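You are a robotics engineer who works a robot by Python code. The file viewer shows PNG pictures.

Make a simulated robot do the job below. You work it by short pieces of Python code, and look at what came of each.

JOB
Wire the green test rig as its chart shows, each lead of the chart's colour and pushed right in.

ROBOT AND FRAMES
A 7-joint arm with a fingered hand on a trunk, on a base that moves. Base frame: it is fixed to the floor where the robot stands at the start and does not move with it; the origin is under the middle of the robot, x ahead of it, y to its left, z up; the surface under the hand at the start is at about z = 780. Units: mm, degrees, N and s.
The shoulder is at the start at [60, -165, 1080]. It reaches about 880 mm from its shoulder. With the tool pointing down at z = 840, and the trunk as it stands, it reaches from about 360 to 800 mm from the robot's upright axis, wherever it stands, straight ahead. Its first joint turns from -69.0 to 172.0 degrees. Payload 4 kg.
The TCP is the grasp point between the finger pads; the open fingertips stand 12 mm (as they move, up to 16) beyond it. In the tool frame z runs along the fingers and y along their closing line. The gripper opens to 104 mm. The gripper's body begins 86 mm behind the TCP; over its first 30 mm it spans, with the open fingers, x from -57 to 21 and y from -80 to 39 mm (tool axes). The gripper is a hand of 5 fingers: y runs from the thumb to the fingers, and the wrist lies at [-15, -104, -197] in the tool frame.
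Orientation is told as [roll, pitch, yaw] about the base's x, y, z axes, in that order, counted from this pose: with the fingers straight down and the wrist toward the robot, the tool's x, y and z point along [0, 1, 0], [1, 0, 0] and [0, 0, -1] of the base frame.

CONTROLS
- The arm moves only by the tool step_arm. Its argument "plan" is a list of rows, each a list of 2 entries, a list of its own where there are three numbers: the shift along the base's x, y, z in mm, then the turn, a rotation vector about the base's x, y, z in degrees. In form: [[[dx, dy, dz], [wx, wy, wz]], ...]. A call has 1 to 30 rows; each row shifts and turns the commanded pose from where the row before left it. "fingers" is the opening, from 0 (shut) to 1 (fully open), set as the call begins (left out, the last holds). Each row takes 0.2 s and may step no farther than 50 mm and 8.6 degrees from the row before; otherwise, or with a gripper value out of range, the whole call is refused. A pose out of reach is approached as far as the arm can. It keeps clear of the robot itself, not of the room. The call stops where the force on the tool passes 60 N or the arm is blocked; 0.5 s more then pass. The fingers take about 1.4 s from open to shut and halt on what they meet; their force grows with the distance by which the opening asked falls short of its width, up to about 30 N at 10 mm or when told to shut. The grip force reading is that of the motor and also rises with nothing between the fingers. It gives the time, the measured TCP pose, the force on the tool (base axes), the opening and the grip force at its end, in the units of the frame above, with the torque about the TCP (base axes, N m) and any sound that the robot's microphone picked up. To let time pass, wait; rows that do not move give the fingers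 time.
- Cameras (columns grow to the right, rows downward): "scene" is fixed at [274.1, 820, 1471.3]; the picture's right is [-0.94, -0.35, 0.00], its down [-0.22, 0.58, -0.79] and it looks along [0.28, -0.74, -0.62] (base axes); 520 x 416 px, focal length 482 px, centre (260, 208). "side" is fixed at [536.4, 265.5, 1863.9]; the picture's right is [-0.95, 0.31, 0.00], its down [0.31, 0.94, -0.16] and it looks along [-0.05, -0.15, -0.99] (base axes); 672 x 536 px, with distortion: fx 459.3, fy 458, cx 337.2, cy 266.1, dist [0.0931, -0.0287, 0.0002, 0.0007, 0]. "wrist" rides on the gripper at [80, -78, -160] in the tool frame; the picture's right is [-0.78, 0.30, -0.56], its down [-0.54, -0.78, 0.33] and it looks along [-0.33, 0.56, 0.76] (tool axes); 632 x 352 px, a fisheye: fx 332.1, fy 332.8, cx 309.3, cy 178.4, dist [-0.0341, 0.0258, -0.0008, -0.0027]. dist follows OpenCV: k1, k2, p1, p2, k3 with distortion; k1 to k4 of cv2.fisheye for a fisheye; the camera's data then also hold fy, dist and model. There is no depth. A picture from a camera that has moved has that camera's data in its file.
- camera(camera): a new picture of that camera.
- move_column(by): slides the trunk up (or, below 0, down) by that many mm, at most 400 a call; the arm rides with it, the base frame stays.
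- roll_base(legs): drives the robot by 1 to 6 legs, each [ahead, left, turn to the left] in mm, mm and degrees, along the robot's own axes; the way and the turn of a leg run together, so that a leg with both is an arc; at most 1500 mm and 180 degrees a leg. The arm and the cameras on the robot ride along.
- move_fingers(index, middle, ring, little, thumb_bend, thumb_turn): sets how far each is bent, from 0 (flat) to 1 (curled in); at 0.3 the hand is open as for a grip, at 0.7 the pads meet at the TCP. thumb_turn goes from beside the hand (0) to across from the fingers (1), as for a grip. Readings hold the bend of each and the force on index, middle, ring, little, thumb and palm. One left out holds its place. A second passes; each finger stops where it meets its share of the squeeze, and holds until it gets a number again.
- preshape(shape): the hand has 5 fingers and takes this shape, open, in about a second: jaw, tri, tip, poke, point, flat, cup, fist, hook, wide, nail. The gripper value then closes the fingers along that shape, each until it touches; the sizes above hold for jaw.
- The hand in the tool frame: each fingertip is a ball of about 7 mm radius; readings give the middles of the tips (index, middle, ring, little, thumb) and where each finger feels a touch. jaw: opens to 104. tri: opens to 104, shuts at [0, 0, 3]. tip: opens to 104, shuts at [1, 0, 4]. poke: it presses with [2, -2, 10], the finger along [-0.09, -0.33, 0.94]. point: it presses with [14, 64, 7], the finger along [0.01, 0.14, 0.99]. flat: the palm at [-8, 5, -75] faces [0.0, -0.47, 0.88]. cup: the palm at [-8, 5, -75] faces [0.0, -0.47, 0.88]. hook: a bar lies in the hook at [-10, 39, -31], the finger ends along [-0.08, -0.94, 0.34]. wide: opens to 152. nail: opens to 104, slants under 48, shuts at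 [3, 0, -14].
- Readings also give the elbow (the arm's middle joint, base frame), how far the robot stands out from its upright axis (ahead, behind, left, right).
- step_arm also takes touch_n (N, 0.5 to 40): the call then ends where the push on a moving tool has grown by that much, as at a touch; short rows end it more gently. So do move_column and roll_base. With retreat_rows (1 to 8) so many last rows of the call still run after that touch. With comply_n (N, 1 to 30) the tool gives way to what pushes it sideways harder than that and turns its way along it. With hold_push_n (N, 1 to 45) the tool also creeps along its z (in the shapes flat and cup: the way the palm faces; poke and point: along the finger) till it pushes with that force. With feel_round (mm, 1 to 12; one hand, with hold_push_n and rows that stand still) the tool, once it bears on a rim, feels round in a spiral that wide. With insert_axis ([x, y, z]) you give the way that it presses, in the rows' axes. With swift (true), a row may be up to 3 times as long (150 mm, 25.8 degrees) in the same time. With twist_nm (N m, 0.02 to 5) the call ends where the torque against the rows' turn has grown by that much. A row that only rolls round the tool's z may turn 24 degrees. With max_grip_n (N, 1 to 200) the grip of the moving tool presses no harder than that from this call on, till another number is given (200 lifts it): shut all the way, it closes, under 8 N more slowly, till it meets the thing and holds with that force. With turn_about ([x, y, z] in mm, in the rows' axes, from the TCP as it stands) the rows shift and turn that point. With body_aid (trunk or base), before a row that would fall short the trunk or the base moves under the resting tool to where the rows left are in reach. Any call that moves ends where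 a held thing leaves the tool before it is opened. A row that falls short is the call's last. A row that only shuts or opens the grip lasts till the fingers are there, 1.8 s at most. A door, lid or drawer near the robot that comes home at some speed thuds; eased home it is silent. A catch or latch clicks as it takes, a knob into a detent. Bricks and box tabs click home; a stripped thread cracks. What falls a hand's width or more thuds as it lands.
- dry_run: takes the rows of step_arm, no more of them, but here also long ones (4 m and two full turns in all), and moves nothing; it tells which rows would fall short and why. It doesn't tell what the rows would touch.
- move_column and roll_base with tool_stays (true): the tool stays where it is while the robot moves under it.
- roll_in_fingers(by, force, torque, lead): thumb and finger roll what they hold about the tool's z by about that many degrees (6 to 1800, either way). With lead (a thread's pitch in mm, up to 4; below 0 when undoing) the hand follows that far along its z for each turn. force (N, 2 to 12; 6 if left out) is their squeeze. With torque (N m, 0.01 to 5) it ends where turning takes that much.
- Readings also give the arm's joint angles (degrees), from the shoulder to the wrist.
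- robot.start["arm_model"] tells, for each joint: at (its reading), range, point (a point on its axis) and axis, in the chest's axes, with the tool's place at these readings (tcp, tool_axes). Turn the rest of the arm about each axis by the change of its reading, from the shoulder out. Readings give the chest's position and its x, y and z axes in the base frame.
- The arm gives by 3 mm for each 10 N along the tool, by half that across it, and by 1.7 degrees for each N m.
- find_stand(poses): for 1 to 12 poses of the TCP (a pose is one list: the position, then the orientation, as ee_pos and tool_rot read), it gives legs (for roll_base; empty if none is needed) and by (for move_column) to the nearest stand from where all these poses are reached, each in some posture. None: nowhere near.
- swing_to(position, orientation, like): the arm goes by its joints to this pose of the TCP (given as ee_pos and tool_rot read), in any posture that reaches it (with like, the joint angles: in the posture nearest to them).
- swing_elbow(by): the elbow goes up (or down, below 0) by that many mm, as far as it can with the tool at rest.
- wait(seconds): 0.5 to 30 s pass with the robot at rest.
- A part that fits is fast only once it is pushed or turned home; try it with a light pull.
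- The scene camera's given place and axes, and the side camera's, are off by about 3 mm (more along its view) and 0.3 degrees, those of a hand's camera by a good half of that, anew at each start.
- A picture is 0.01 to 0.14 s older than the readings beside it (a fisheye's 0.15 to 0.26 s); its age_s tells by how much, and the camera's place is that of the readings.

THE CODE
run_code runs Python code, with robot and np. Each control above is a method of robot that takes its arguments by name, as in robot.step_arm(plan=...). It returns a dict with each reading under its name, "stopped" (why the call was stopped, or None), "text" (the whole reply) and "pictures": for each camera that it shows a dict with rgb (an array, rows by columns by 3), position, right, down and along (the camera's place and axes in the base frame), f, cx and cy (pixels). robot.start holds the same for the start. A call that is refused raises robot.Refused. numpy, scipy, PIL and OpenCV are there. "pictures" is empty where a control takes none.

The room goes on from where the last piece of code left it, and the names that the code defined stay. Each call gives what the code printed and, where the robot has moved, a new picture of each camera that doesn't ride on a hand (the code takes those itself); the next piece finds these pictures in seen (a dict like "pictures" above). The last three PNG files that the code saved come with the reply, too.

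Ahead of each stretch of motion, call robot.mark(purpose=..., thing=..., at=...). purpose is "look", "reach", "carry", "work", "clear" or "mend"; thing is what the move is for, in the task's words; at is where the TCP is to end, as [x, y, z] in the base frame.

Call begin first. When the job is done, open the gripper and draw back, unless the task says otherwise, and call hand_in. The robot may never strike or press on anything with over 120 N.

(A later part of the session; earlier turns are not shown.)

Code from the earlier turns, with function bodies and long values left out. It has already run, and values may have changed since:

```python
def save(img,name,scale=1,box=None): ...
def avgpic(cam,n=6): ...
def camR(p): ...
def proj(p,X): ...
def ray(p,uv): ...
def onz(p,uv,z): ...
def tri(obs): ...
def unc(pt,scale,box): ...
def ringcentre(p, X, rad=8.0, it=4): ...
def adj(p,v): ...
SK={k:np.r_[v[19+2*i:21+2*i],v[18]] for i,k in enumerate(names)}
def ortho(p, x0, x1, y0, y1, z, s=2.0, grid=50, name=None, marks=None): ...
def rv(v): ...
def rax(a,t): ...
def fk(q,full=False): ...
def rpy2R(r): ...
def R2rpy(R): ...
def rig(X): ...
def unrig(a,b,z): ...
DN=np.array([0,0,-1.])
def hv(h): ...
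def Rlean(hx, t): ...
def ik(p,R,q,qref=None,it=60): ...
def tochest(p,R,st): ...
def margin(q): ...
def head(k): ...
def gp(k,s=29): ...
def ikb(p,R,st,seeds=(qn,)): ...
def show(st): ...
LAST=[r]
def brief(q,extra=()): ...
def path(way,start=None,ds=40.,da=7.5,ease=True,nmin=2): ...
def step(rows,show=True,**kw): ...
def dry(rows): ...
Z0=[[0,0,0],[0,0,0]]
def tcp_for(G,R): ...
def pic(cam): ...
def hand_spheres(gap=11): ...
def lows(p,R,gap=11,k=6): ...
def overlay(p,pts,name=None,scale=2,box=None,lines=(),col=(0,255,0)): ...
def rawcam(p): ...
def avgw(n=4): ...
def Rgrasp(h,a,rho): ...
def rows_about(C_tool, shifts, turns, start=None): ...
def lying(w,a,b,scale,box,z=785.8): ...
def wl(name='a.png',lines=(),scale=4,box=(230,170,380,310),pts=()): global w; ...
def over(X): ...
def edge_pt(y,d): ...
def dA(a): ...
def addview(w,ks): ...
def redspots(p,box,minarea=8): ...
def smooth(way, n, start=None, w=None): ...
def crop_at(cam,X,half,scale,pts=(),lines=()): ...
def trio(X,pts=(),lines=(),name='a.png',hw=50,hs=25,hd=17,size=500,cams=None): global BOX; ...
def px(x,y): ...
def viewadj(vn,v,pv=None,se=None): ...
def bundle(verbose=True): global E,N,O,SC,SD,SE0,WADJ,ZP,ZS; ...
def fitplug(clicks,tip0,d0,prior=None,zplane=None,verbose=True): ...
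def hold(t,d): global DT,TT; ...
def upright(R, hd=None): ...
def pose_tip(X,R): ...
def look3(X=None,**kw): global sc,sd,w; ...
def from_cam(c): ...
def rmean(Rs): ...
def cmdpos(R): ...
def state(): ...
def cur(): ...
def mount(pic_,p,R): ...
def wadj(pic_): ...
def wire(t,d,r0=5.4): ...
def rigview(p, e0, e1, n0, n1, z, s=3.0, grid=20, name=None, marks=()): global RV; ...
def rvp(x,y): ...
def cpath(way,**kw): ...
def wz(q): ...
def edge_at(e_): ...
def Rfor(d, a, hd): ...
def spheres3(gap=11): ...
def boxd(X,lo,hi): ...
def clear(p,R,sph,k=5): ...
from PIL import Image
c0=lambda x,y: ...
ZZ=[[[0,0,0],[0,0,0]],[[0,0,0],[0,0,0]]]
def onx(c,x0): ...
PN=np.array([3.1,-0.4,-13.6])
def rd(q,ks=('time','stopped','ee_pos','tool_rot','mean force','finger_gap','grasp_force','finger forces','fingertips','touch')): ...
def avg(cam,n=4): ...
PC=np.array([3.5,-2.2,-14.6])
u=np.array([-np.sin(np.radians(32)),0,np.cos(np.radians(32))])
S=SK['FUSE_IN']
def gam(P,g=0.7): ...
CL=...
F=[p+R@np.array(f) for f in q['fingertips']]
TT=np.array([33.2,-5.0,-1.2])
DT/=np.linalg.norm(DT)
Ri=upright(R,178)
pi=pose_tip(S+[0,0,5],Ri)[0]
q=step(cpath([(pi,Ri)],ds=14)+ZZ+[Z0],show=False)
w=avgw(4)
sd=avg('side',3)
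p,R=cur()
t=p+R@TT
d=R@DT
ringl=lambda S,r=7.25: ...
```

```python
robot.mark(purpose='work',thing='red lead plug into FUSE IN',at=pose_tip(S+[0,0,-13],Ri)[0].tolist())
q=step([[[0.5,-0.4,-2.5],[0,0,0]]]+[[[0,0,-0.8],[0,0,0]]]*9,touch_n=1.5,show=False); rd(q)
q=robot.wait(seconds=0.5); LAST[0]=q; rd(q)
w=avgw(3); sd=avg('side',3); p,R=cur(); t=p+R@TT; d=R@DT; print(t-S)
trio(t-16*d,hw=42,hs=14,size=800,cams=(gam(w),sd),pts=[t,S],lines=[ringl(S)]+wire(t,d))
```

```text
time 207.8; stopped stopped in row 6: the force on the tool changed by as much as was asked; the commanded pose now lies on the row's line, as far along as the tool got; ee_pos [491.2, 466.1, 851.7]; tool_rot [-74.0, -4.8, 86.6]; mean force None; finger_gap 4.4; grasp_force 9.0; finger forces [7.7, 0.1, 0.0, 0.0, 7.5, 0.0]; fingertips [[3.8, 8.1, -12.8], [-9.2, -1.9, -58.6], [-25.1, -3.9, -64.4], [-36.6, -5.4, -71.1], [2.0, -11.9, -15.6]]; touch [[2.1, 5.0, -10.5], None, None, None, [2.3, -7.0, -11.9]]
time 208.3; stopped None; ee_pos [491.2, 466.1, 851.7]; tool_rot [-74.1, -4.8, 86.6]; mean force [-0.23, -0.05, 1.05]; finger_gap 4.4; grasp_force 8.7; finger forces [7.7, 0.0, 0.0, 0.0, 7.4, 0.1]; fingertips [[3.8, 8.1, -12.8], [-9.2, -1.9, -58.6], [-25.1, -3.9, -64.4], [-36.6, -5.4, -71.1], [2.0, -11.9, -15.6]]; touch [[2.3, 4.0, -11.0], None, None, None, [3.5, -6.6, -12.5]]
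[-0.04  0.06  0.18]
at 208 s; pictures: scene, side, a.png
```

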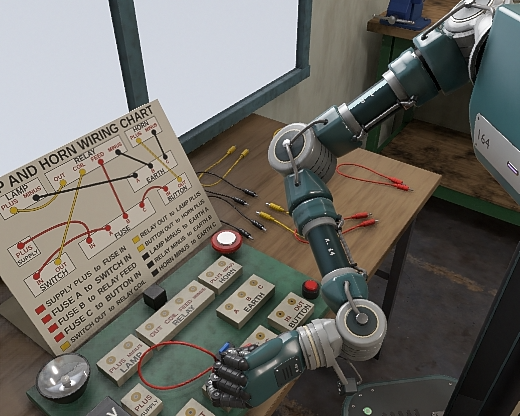

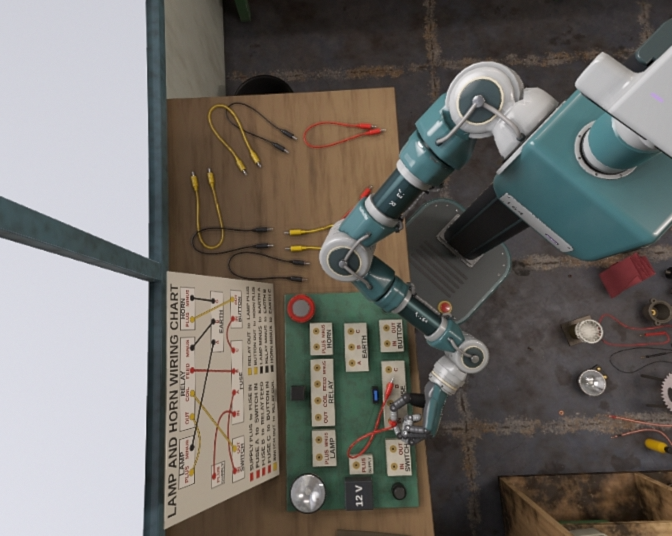

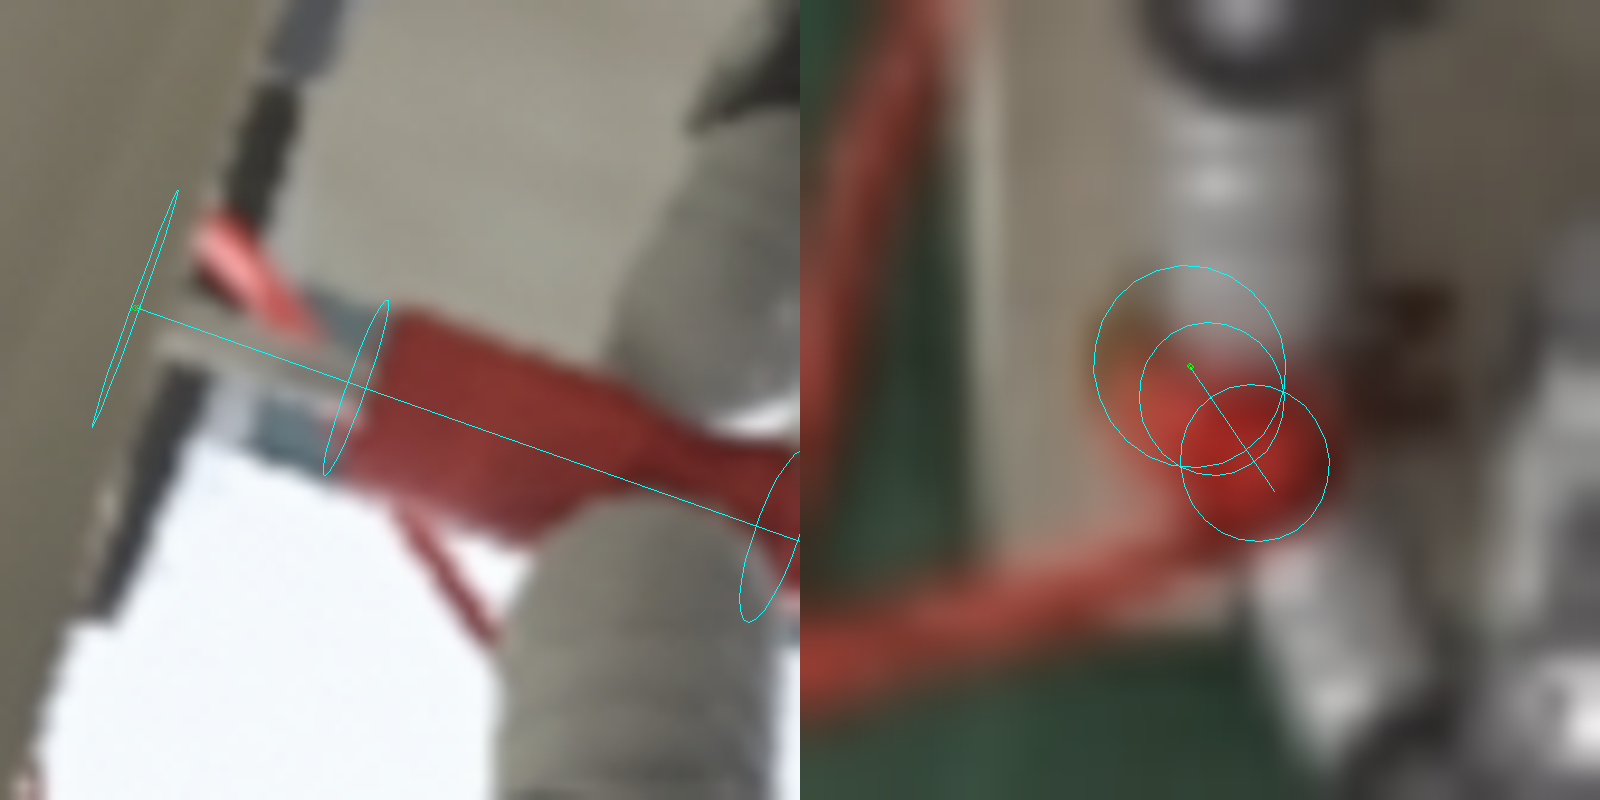

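```python
wa,sda=w,sd
q=step([[[0,0,-0.5],[0,0,0]]]*2+[Z0]*3,show=False); rd(q)
w=avgw(3); sd=avg('side',3); p,R=cur(); t=p+R@TT; d=R@DT; print(t-S)
def side2(a,b,box,name,s=9):
    I=Image.new('RGB',((box[2]-box[0])*s*2,(box[3]-box[1])*s))
    for i,P in enumerate((a,b)): I.paste(Image.fromarray(P['rgb']).crop(box).resize(((box[2]-box[0])*s,(box[3]-box[1])*s),Image.BICUBIC),(i*(box[2]-box[0])*s,0))
    I.save(name)
side2(gam(wa),gam(w),(235,185,340,260),'a.png',8)
u0=proj(sd,S)[0].round().astype(int); side2(sda,sd,(u0[0]-10,u0[1]-10,u0[0]+14,u0[1]+14),'b.png',24)
```

```text
time 209.4; stopped None; ee_pos [491.2, 466.1, 851.7]; tool_rot [-74.1, -4.8, 86.6]; mean force [-0.31, -0.26, 1.23]; finger_gap 4.4; grasp_force 9.1; finger forces [7.7, 0.0, 0.0, 0.0, 7.6, 0.0]; fingertips [[3.8, 8.1, -12.8], [-9.2, -1.9, -58.6], [-25.1, -3.9, -64.4], [-36.6, -5.4, -71.1], [2.0, -11.9, -15.6]]; touch [[2.4, 4.2, -10.7], None, None, None, [3.6, -7.0, -11.8]]
[-0.04  0.06 -0.15]
at 209 s; pictures: scene, side, a.png, b.png
```

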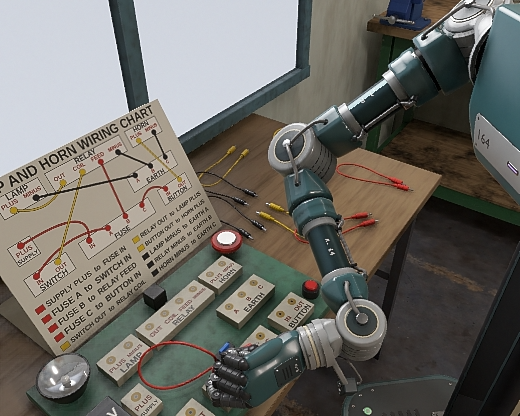

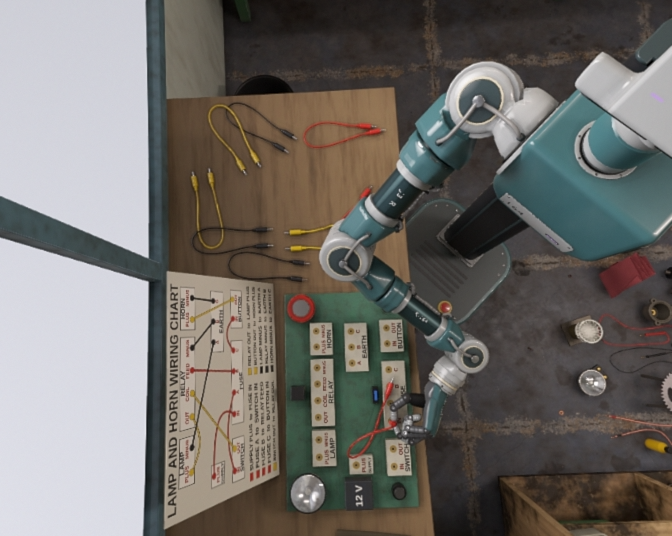

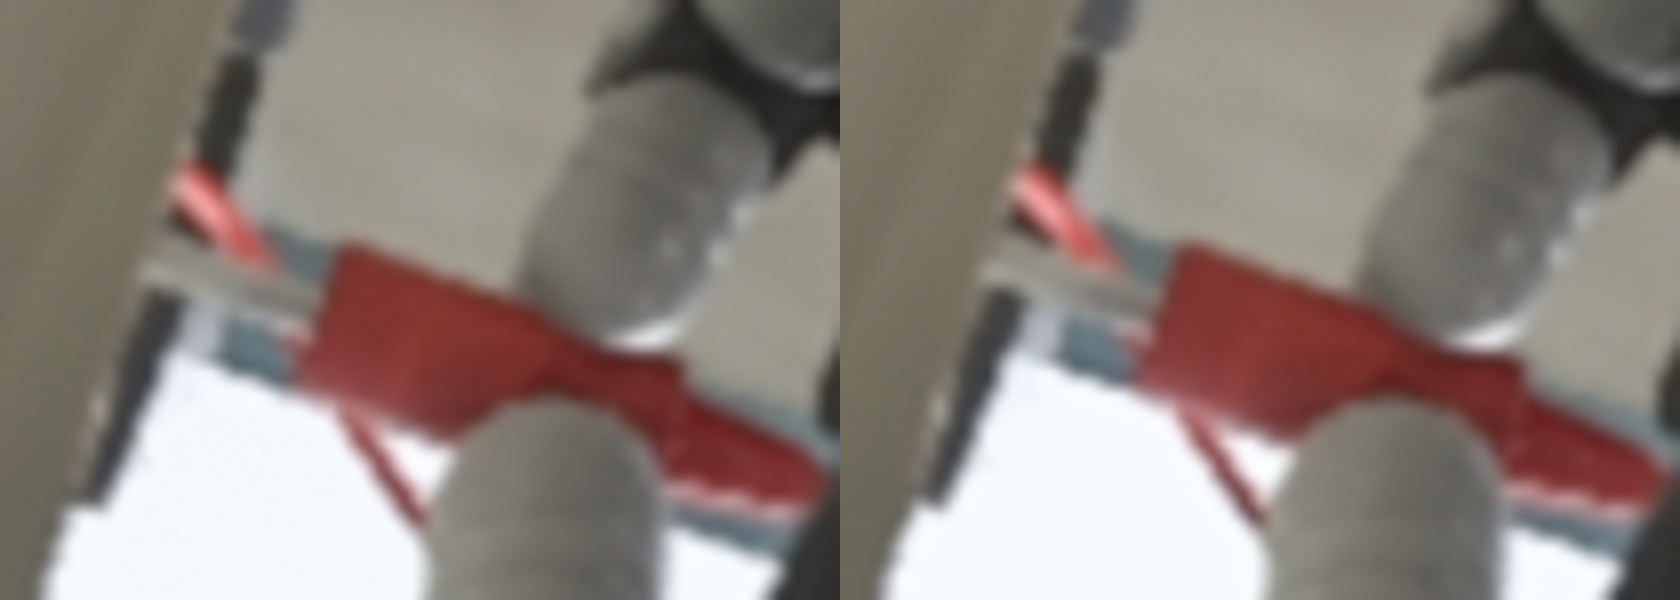

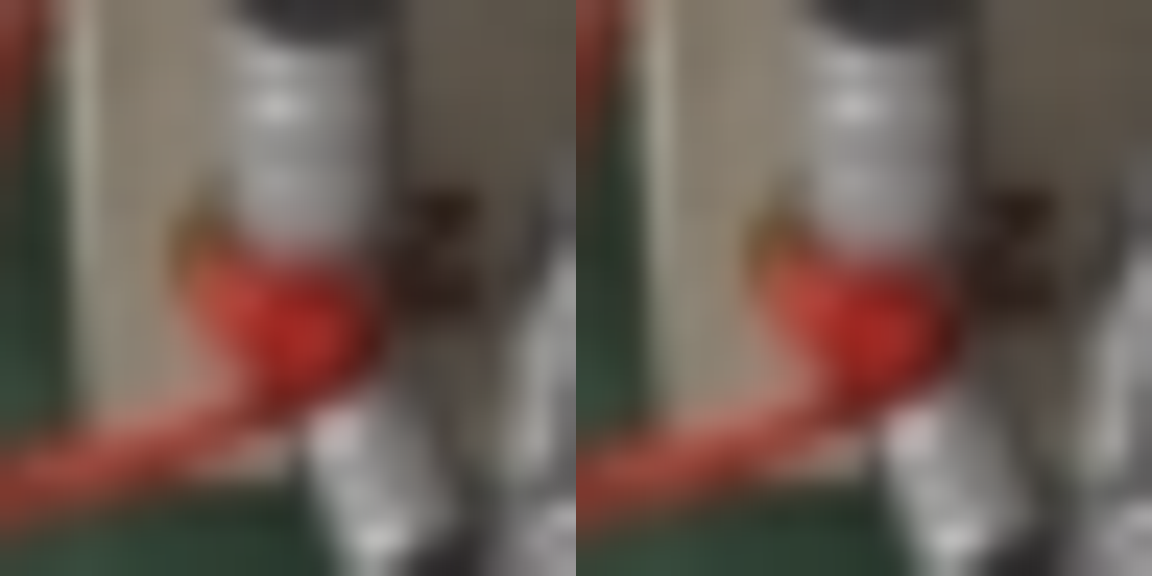

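```python
wa,sda=w,sd
q=step([[[0,0,-0.5],[0,0,0]]]*2+[Z0]*3,show=False); rd(q)
w=avgw(3); sd=avg('side',3); p,R=cur(); t=p+R@TT; d=R@DT; print(t-S)
side2(gam(wa),gam(w),(235,185,340,260),'a.png',8)
side2(sda,sd,(u0[0]-10,u0[1]-10,u0[0]+14,u0[1]+14),'b.png',16)
```

```text
time 210.5; stopped None; ee_pos [491.2, 466.1, 851.7]; tool_rot [-74.1, -4.8, 86.6]; mean force [-0.31, 0.1, 1.14]; finger_gap 4.4; grasp_force 8.2; finger forces [7.6, 0.0, 0.0, 0.0, 7.5, 0.1]; fingertips [[3.8, 8.1, -12.8], [-9.2, -1.9, -58.6], [-25.1, -3.9, -64.4], [-36.6, -5.4, -71.1], [2.0, -11.9, -15.6]]; touch [[2.0, 4.2, -10.5], None, None, None, [3.1, -7.3, -11.9]]
[-0.04  0.06 -0.49]
at 211 s; pictures: scene, side, a.png, b.png
```

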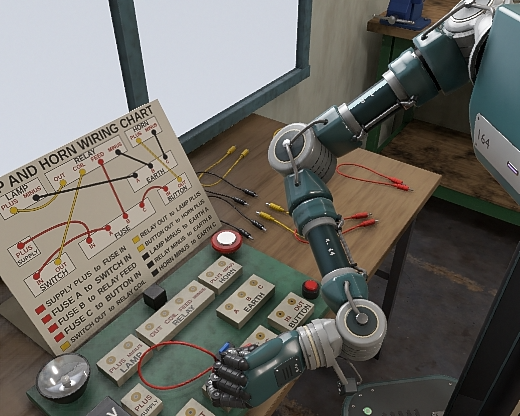

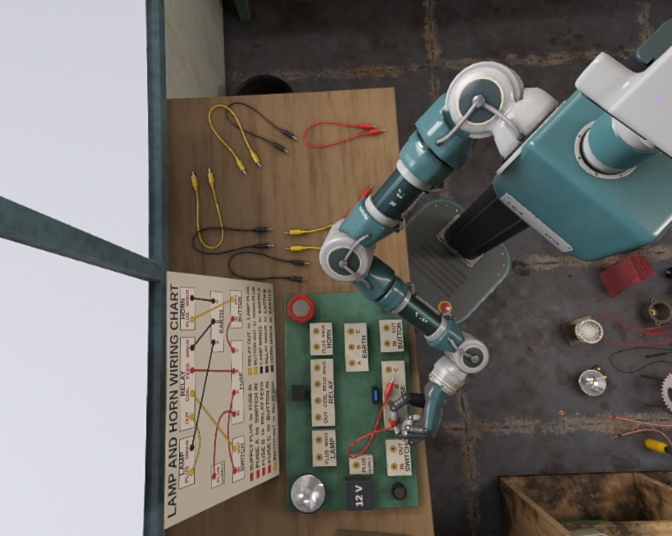

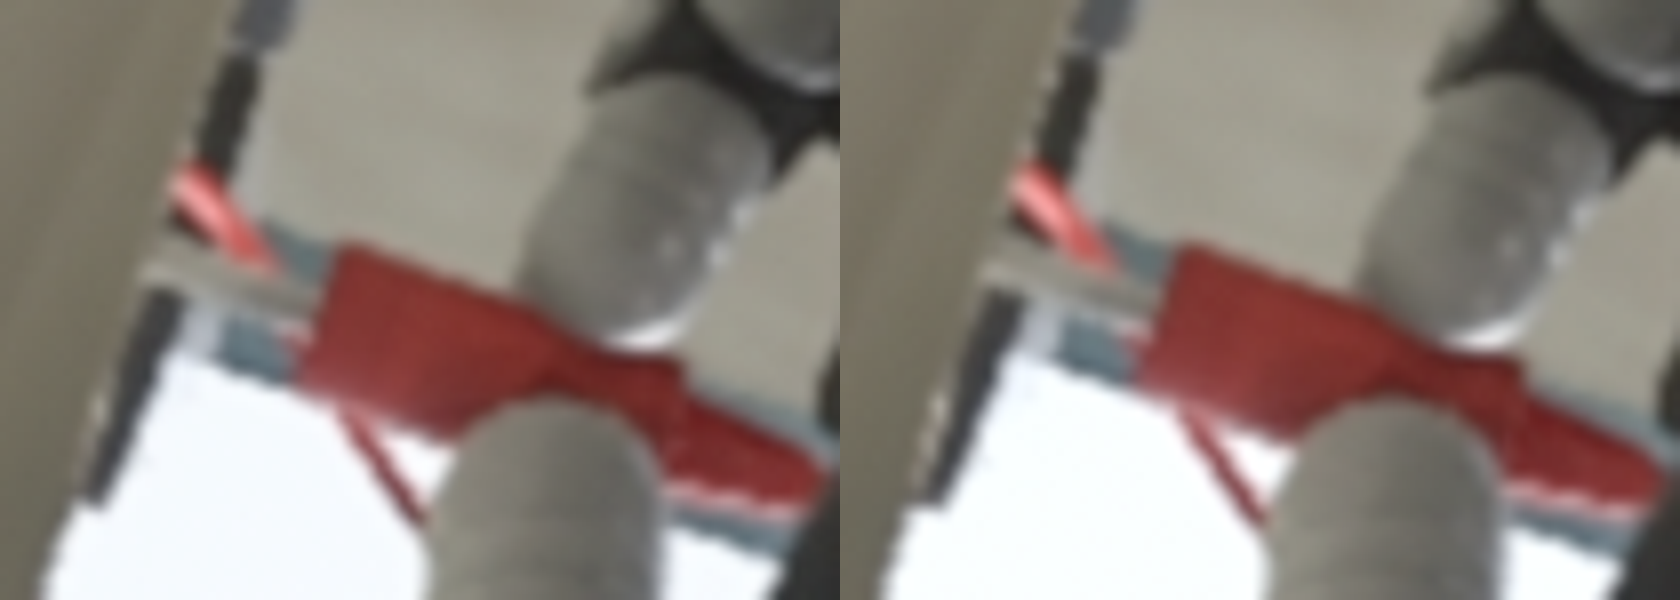

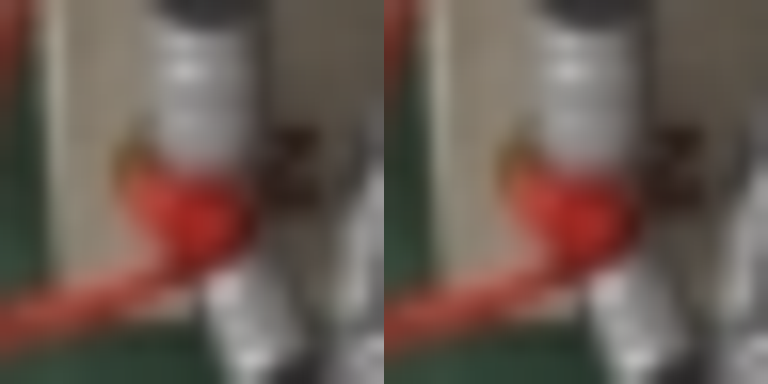

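```python
s=state(); print(s['parts'], S, R@TT); print(q['text'])
```

```text
(array([491.2, 466.1, 851.7]), array([490.04, 467.33, 851.32]), array([490.93, 465.26, 849.9 ])) [480.39 464.47 819.55] [-10.37  -1.69 -31.91]
time: 210.5
ee_pos: [491.2, 466.1, 851.7]
tool_rot: [-74.1, -4.8, 86.6]
wrist_force: [0.4, -1.2, 0.6]
mean force: [-0.31, 0.1, 1.14]
wrist_torque: [-0.03, 0.0, 0.0]
finger_gap: 4.4
grasp_force: 8.2
shape: nail
bend: [0.75, 1.0, 1.0, 1.0, 0.5, 1.0]
finger forces: [7.6, 0.0, 0.0, 0.0, 7.5, 0.1]
fingertips: [[3.8, 8.1, -12.8], [-9.2, -1.9, -58.6], [-25.1, -3.9, -64.4], [-36.6, -5.4, -71.1], [2.0, -11.9, -15.6]]
touch: [[2.0, 4.2, -10.5], -, -, -, [3.1, -7.3, -11.9]]
joint angles: [52.8, 6.1, -107.3, 92.3, -30.2, -87.8, 29.3]
elbow: [461.0, 110.6, 1010.6]
joints allow a turn about the tool's z of: [80.0, -140.0]
trunk travel left (down, up): [-717.0, 193.0]
robot x, y, heading: [87.4, 117.6, 28.2]
stands out: [528.0, 240.0, 240.0, 246.0]
chest position: [90.2, 119.3, 1221.5]
chest axes: [[0.8828, 0.4698, -0.0021], [-0.4698, 0.8828, 0.0008], [0.0022, 0.0003, 1.0]]
at 211 s; pictures: none, as the robot has not moved
```

```python
wa,sda=w,sd
for i in range(4):
    q=step([[[0,0,-0.7],[0,0,0]]]+[Z0]*3,show=False); print(q['ee_pos'],q['mean force'],q['finger_gap'],q['finger forces'])
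    if q['mean force'][2]>2.2 or q['ee_pos'][2]<850.3: break
w=avgw(3); sd=avg('side',3); p,R=cur(); t=p+R@TT; d=R@DT; print(t-S)
side2(gam(wa),gam(w),(235,185,340,260),'a.png',8)
side2(sda,sd,(u0[0]-10,u0[1]-10,u0[0]+14,u0[1]+14),'b.png',16)
```

```text
[490.4, 465.4, 849.9] [-0.3, -0.81, 1.09] 4.4 [12.3, 0.0, 0.1, 0.1, 12.6, 0.0]
[-0.34 -0.75 -1.97]
at 213 s; pictures: scene, side, a.png, b.png
```

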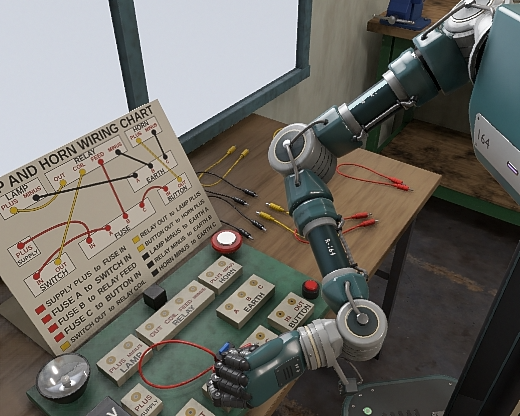

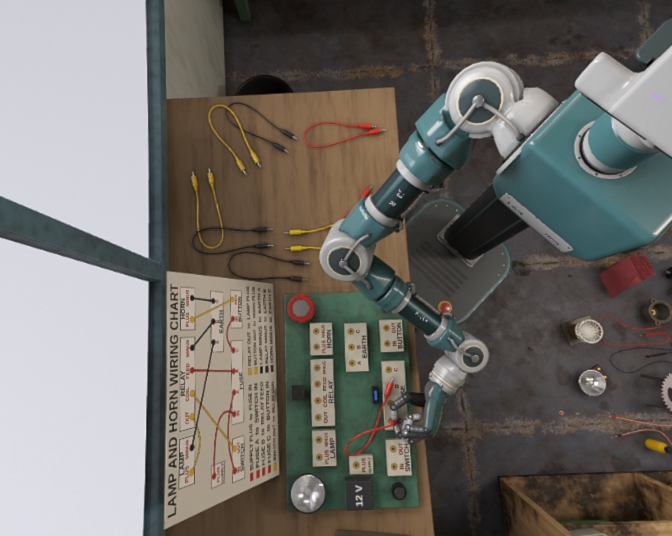

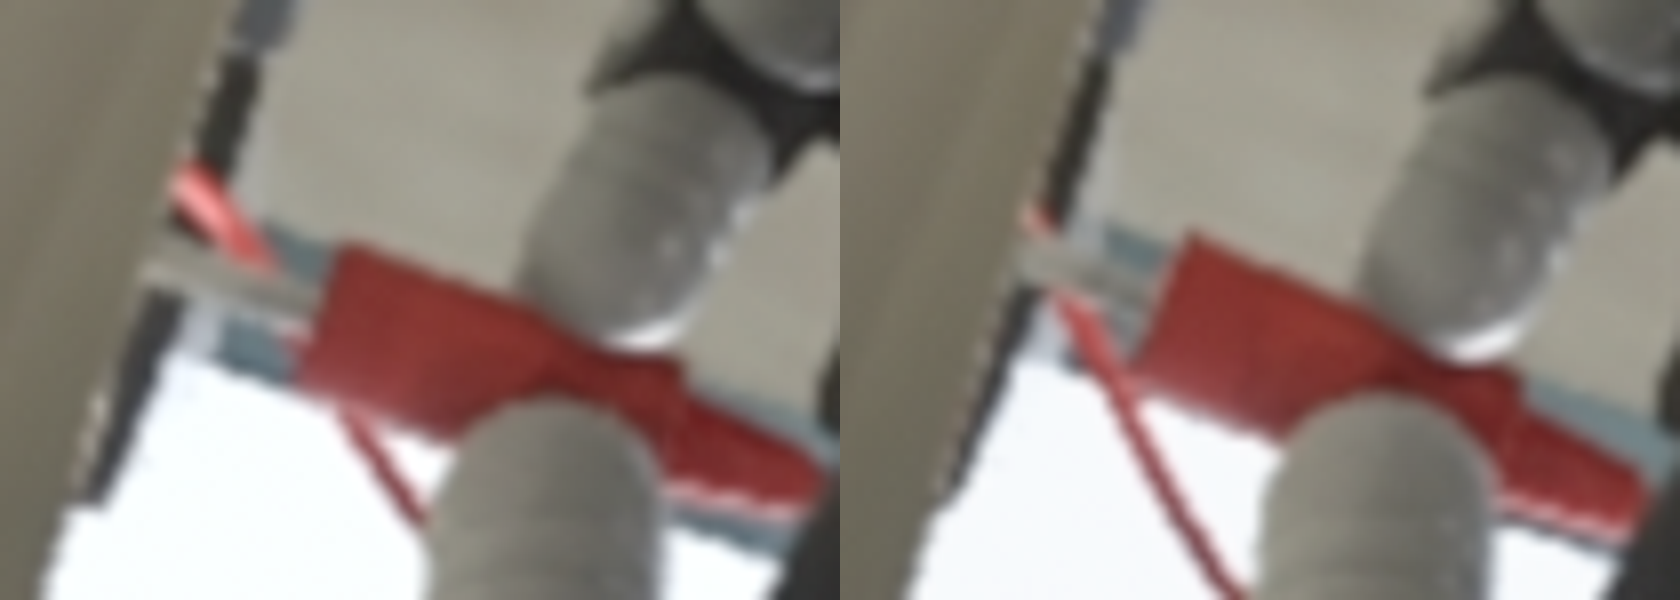

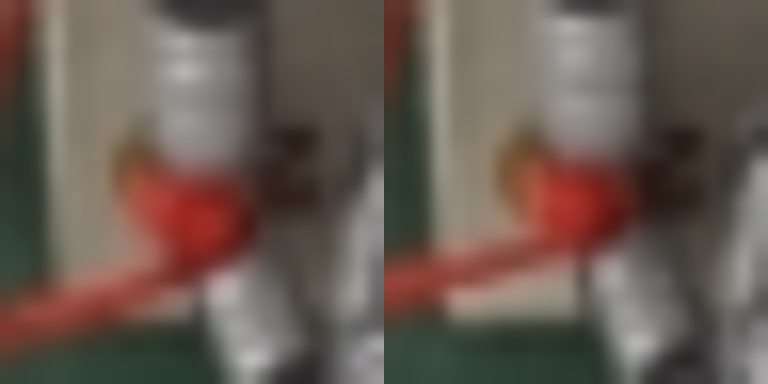

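```python
wa,sda=w,sd
for i in range(3):
    q=step([[[-0.1,-0.2,-1.0],[0,0,0]]]*2+[Z0]*2,touch_n=4,show=False); print(q['ee_pos'],q.get('mean force'),q['wrist_force'],q['finger_gap'],q['finger forces'],q['stopped'],q.get('sound'))
    if q['stopped'] or q['mean force'][2]>4: break
w=avgw(3); sd=avg('side',3); p,R=cur(); t=p+R@TT; d=R@DT; print(t-S)
side2(gam(wa),gam(w),(235,185,340,260),'a.png',8)
side2(sda,sd,(u0[0]-10,u0[1]-10,u0[0]+14,u0[1]+14),'b.png',16)
```

```text
[490.8, 463.8, 847.3] [-0.14, -0.55, 2.17] [0.2, 0.7, 2.7] 4.2 [14.1, 0.0, 0.0, 0.0, 13.1, 0.0] None None
[490.4, 464.5, 847.1] [-0.77, -0.96, 3.72] [0.0, -0.9, 1.7] 4.3 [14.1, 0.0, 0.0, 0.0, 14.5, 0.0] stopped in row 4: the force on the tool changed by as much as was asked; the commanded pose now lies on the row's line, as far along as the tool got None
[-0.03 -1.64 -5.53]
at 215 s; pictures: scene, side, a.png, b.png
```

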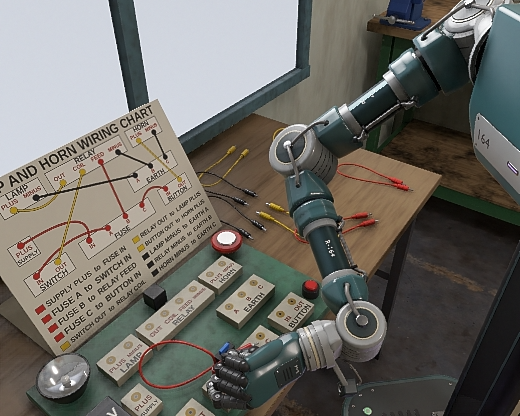

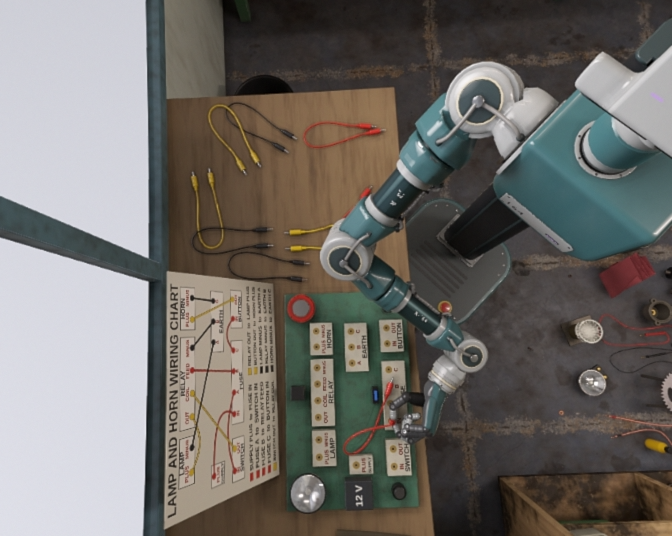

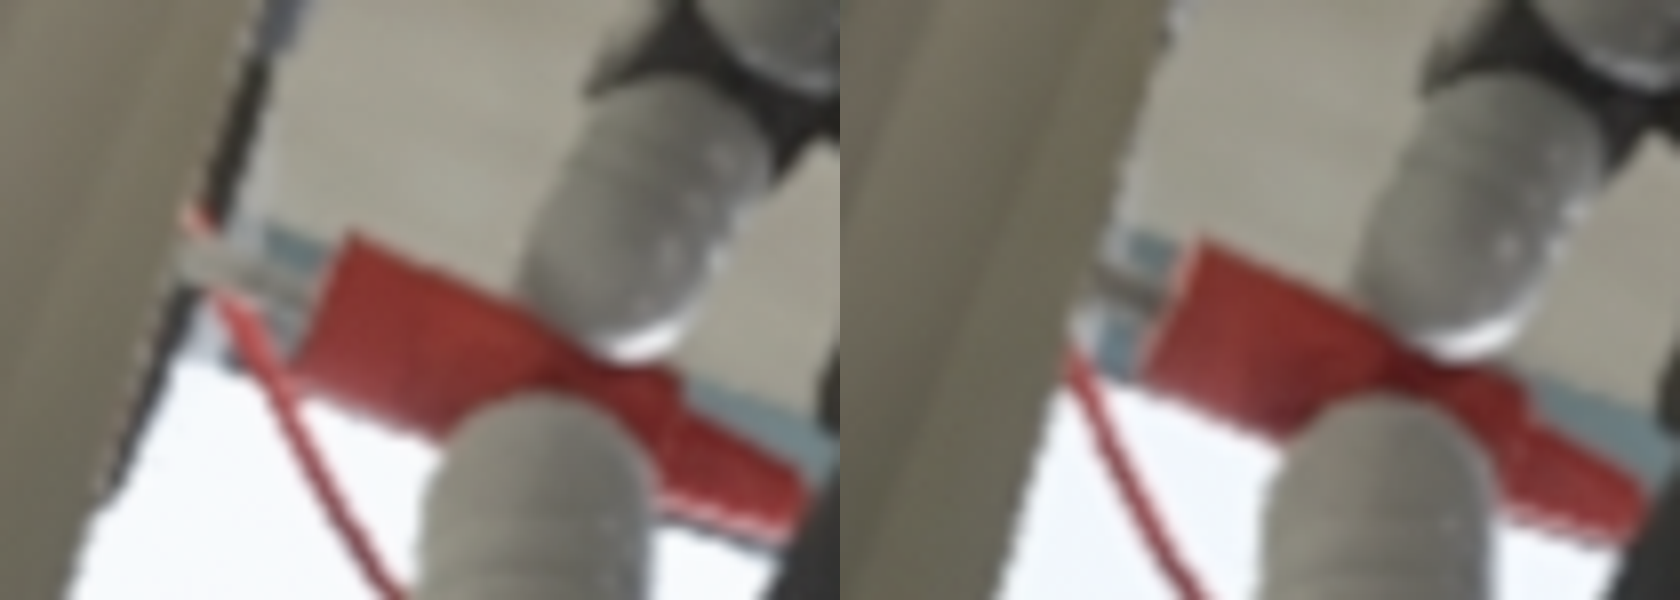

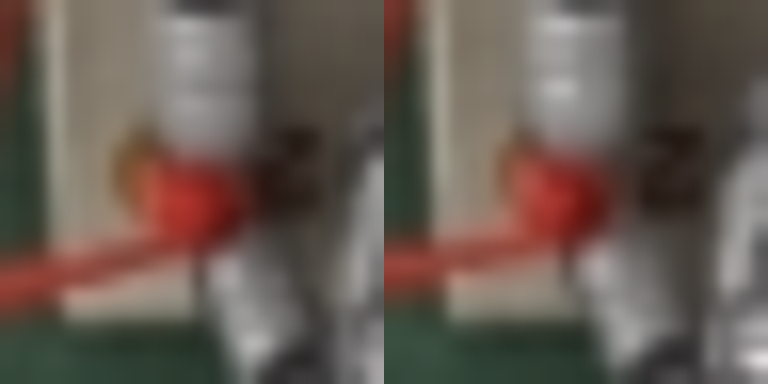

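```python
wa,sda=w,sd
for i in range(5):
    q=step([[[-0.1,0,-1.0],[0,0,0]]]*2+[Z0]*2,show=False); print(q['ee_pos'],q.get('mean force'),q['finger_gap'],q['finger forces'],q['stopped'],[k for k in q if 'sound' in k], q['fingertips'][0],q['fingertips'][4])
    if q['stopped'] or q['mean force'][2]>7.5 or q['finger_gap']<3: break
w=avgw(3); sd=avg('side',3); p,R=cur(); t=p+R@TT; d=R@DT; print(t-S); print(q['text'][-200:])
side2(gam(wa),gam(w),(235,185,340,260),'a.png',8)
side2(sda,sd,(u0[0]-10,u0[1]-10,u0[0]+14,u0[1]+14),'b.png',16)
```

```text
[489.5, 464.1, 844.7] [-0.59, 0.2, 1.7] 0.7 [0.0, 0.0, 0.0, 0.0, 0.0, 0.0] None [] [5.1, 3.6, -15.8] [3.3, -6.9, -17.0]
[-1.42 -1.53 -7.15]
ot x, y, heading: [87.4, 117.6, 28.2]
stands out: [523.0, 240.0, 240.0, 246.0]
chest position: [89.9, 119.4, 1221.4]
chest axes: [[0.8827, 0.47, -0.002], [-0.47, 0.8827, 0.0006], [0.002, 0.0004, 1.0]]
at 217 s; pictures: scene, side, a.png, b.png
```

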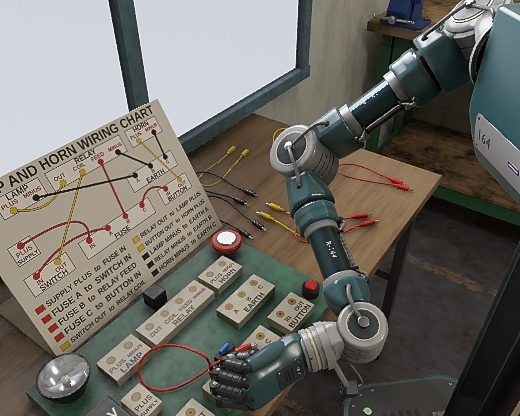

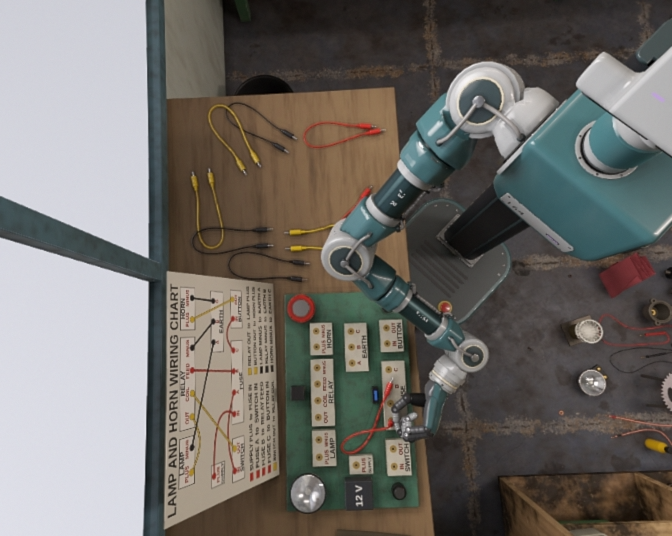

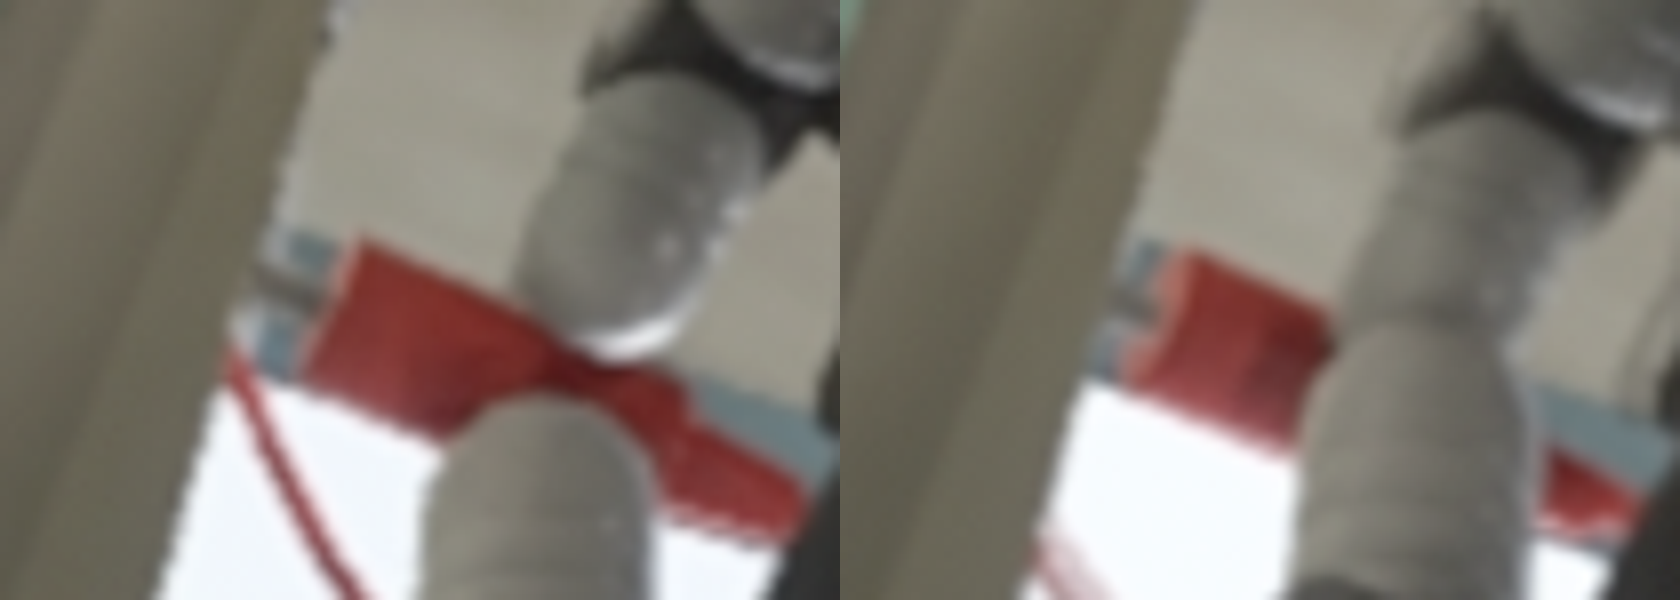

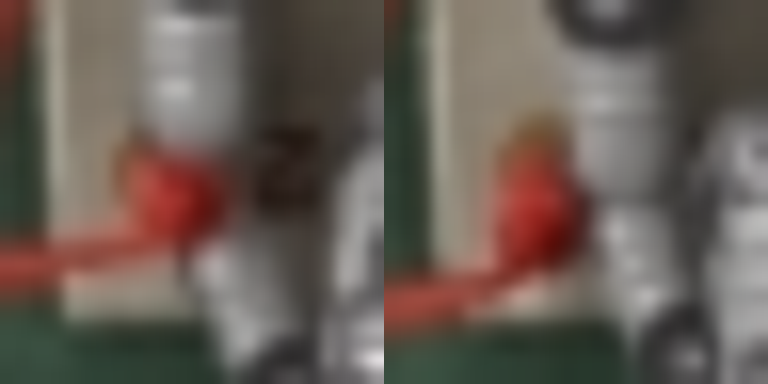

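```python
w=avgw(3); sd=avg('side',3); sc=avg('scene',2); p,R=cur()
trio(S+[0,0,22],hw=45,hs=12,hd=12,size=640,cams=(gam(w),sc,sd),pts=[S],lines=wire(S+[0,0,-7],DN))
```

```text
at 217 s; pictures: a.png
```

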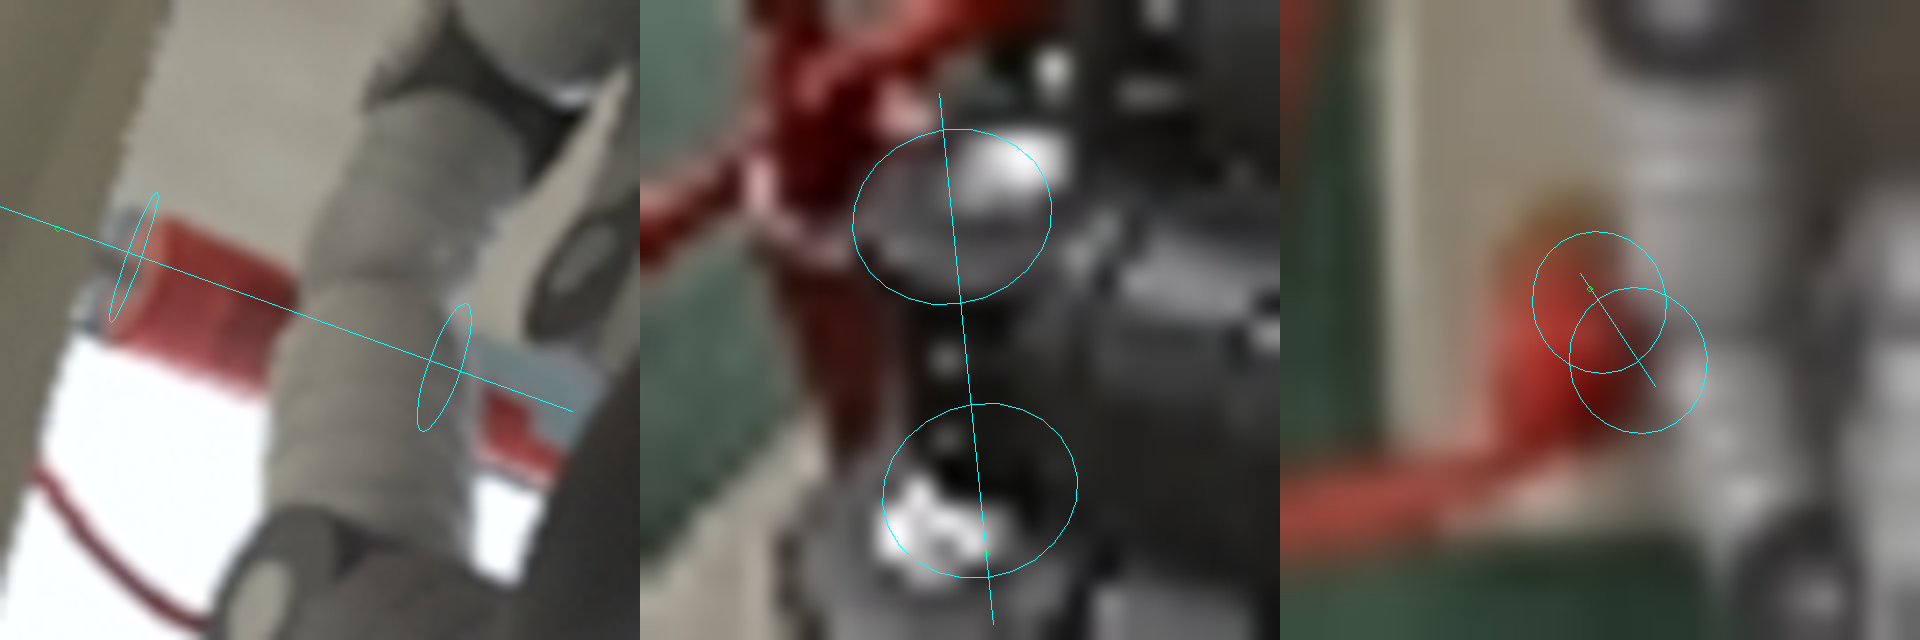

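```python
CL=[('front',px(140,280)),('axis',px(272,335)),('axis',px(545,463)),('rear',px(850,170)),('rear',px(1583,372))]
t,d=fitplug(CL,S+[0,0,-7],DN,prior=(S+[0,0,-2],0.8))
print('tip rel socket',t-S)
G=t-35*d; print('grip point rel socket',G-S,'pinch now',p+R@PC-S)
PNo=np.array([3.3,-1.3,-14.3])
pg=G-R@PNo
robot.mark(purpose='mend',thing='red lead plug in FUSE IN',at=pg.tolist())
q=step([Z0]+cpath([(pg,R)],ds=3)+ZZ,fingers=0.18,show=False); rd(q)
w=avgw(3); sd=avg('side',3); sc=avg('scene',2); p,R=cur(); F=[p+R@np.array(f) for f in q['fingertips']]; print(p+R@PNo-G)
trio(S+[0,0,22],hw=45,hs=12,hd=14,size=640,cams=(gam(w),sc,sd),pts=[S,F[0],F[4]],lines=wire(t,d))
```

```text
tip [479.86 464.06 813.9 ] dir [-0.16  0.03 -0.99] | tool: tip [31.63 -3.7  -0.79] a 6.3 b -3.6 grip from tip 29.5 axis off pinch [-1.15  0.36 10.55] | sd [0.84 0.43 0.27 1.14 1.38] rms 0.67
tip rel socket [-0.53 -0.41 -5.65]
grip point rel socket [ 5.23 -1.46 28.86] pinch now [-6.14 -1.17 25.21]
time 220.6; stopped None; ee_pos [501.1, 462.7, 848.6]; tool_rot [-74.1, -4.8, 86.4]; mean force [-0.12, 0.18, -0.1]; finger_gap 18.3; grasp_force 0.1; finger forces [0.0, 0.1, 0.0, 0.0, 0.0, 0.1]; fingertips [[2.4, 17.0, -13.2], [-9.0, -4.4, -47.7], [-25.0, -6.8, -55.6], [-36.6, -7.9, -61.8], [2.5, -16.9, -15.5]]; touch None
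[ 1.8  -0.36 -0.05]
at 221 s; pictures: scene, side, a.png
```

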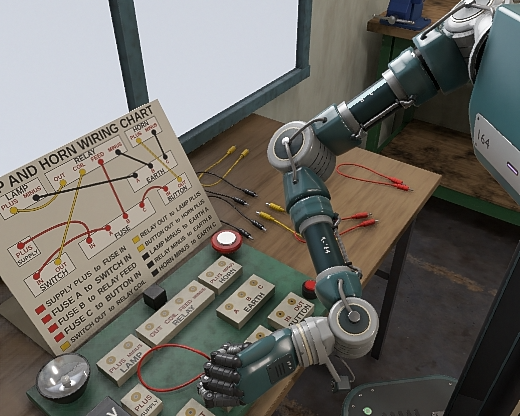

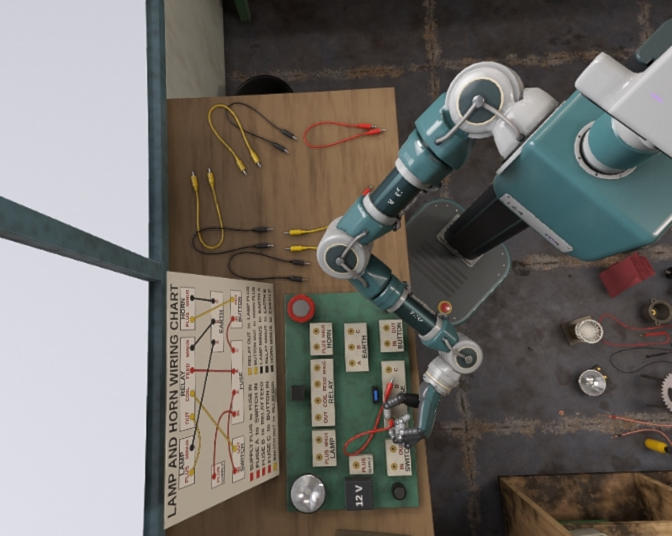

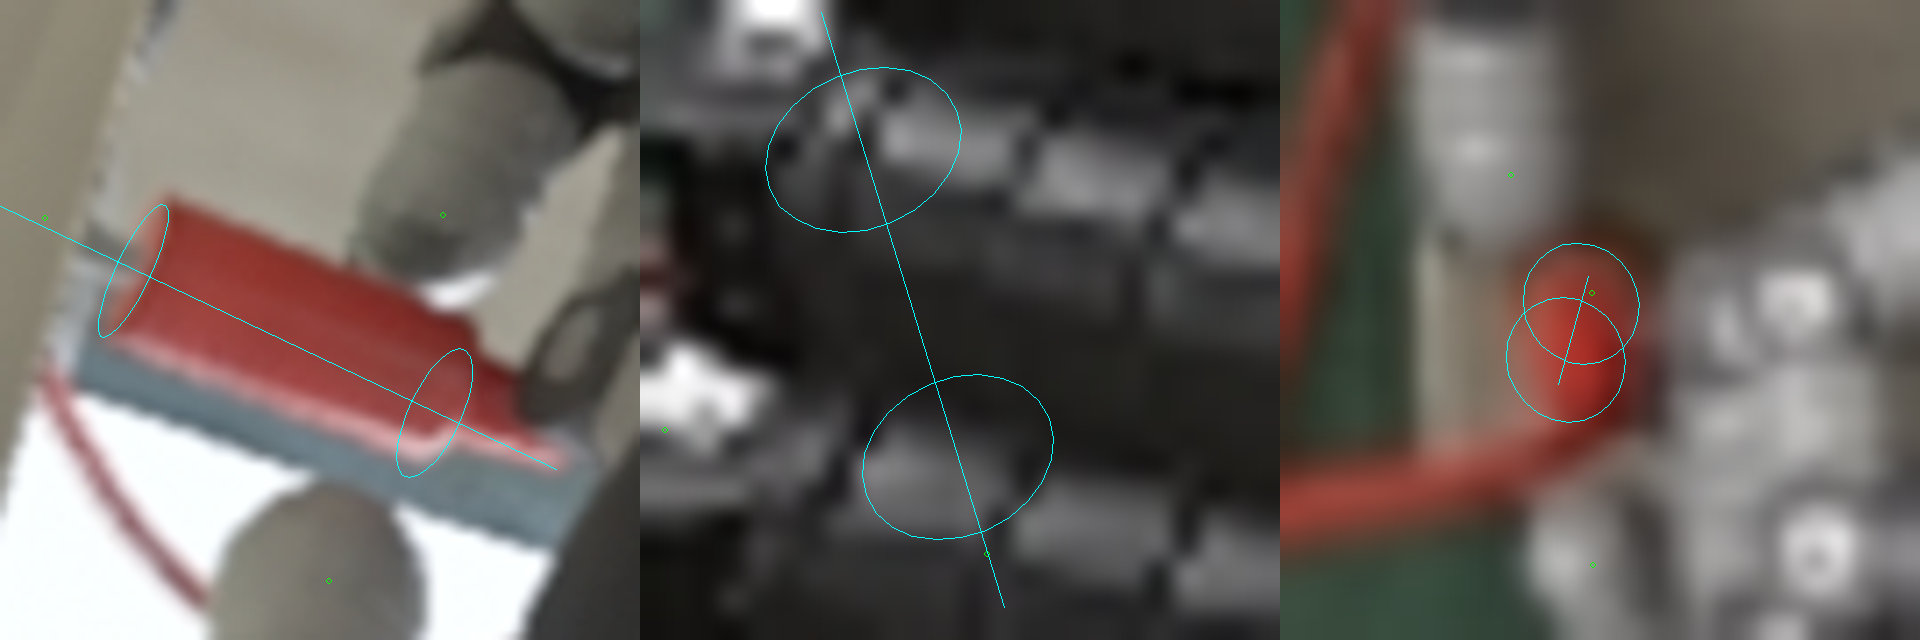

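```python
q=step([[[-2.5,0.3,0],[0,0,0]]]*2+ZZ,show=False); rd(q)
w=avgw(3); sd=avg('side',3); p,R=cur(); F=[p+R@np.array(f) for f in q['fingertips']]; print(p+R@PNo-S)
trio(S+[0,0,22],hw=45,hs=14,size=640,cams=(gam(w),sd),pts=[S,F[0],F[4]],lines=wire(S+[0,0,-5.7],DN))
```

```text
time 221.6; stopped None; ee_pos [497.8, 463.1, 847.0]; tool_rot [-74.1, -4.8, 86.4]; mean force [0.46, 0.03, 0.32]; finger_gap 18.3; grasp_force 0.1; finger forces [0.0, 0.0, 0.0, 0.0, 0.0, 0.1]; fingertips [[2.4, 17.0, -13.2], [-9.0, -4.4, -47.7], [-25.0, -6.8, -55.6], [-36.6, -7.9, -61.8], [2.5, -16.9, -15.5]]; touch None
[ 3.18 -0.83 28.2 ]
at 222 s; pictures: scene, side, a.png
```

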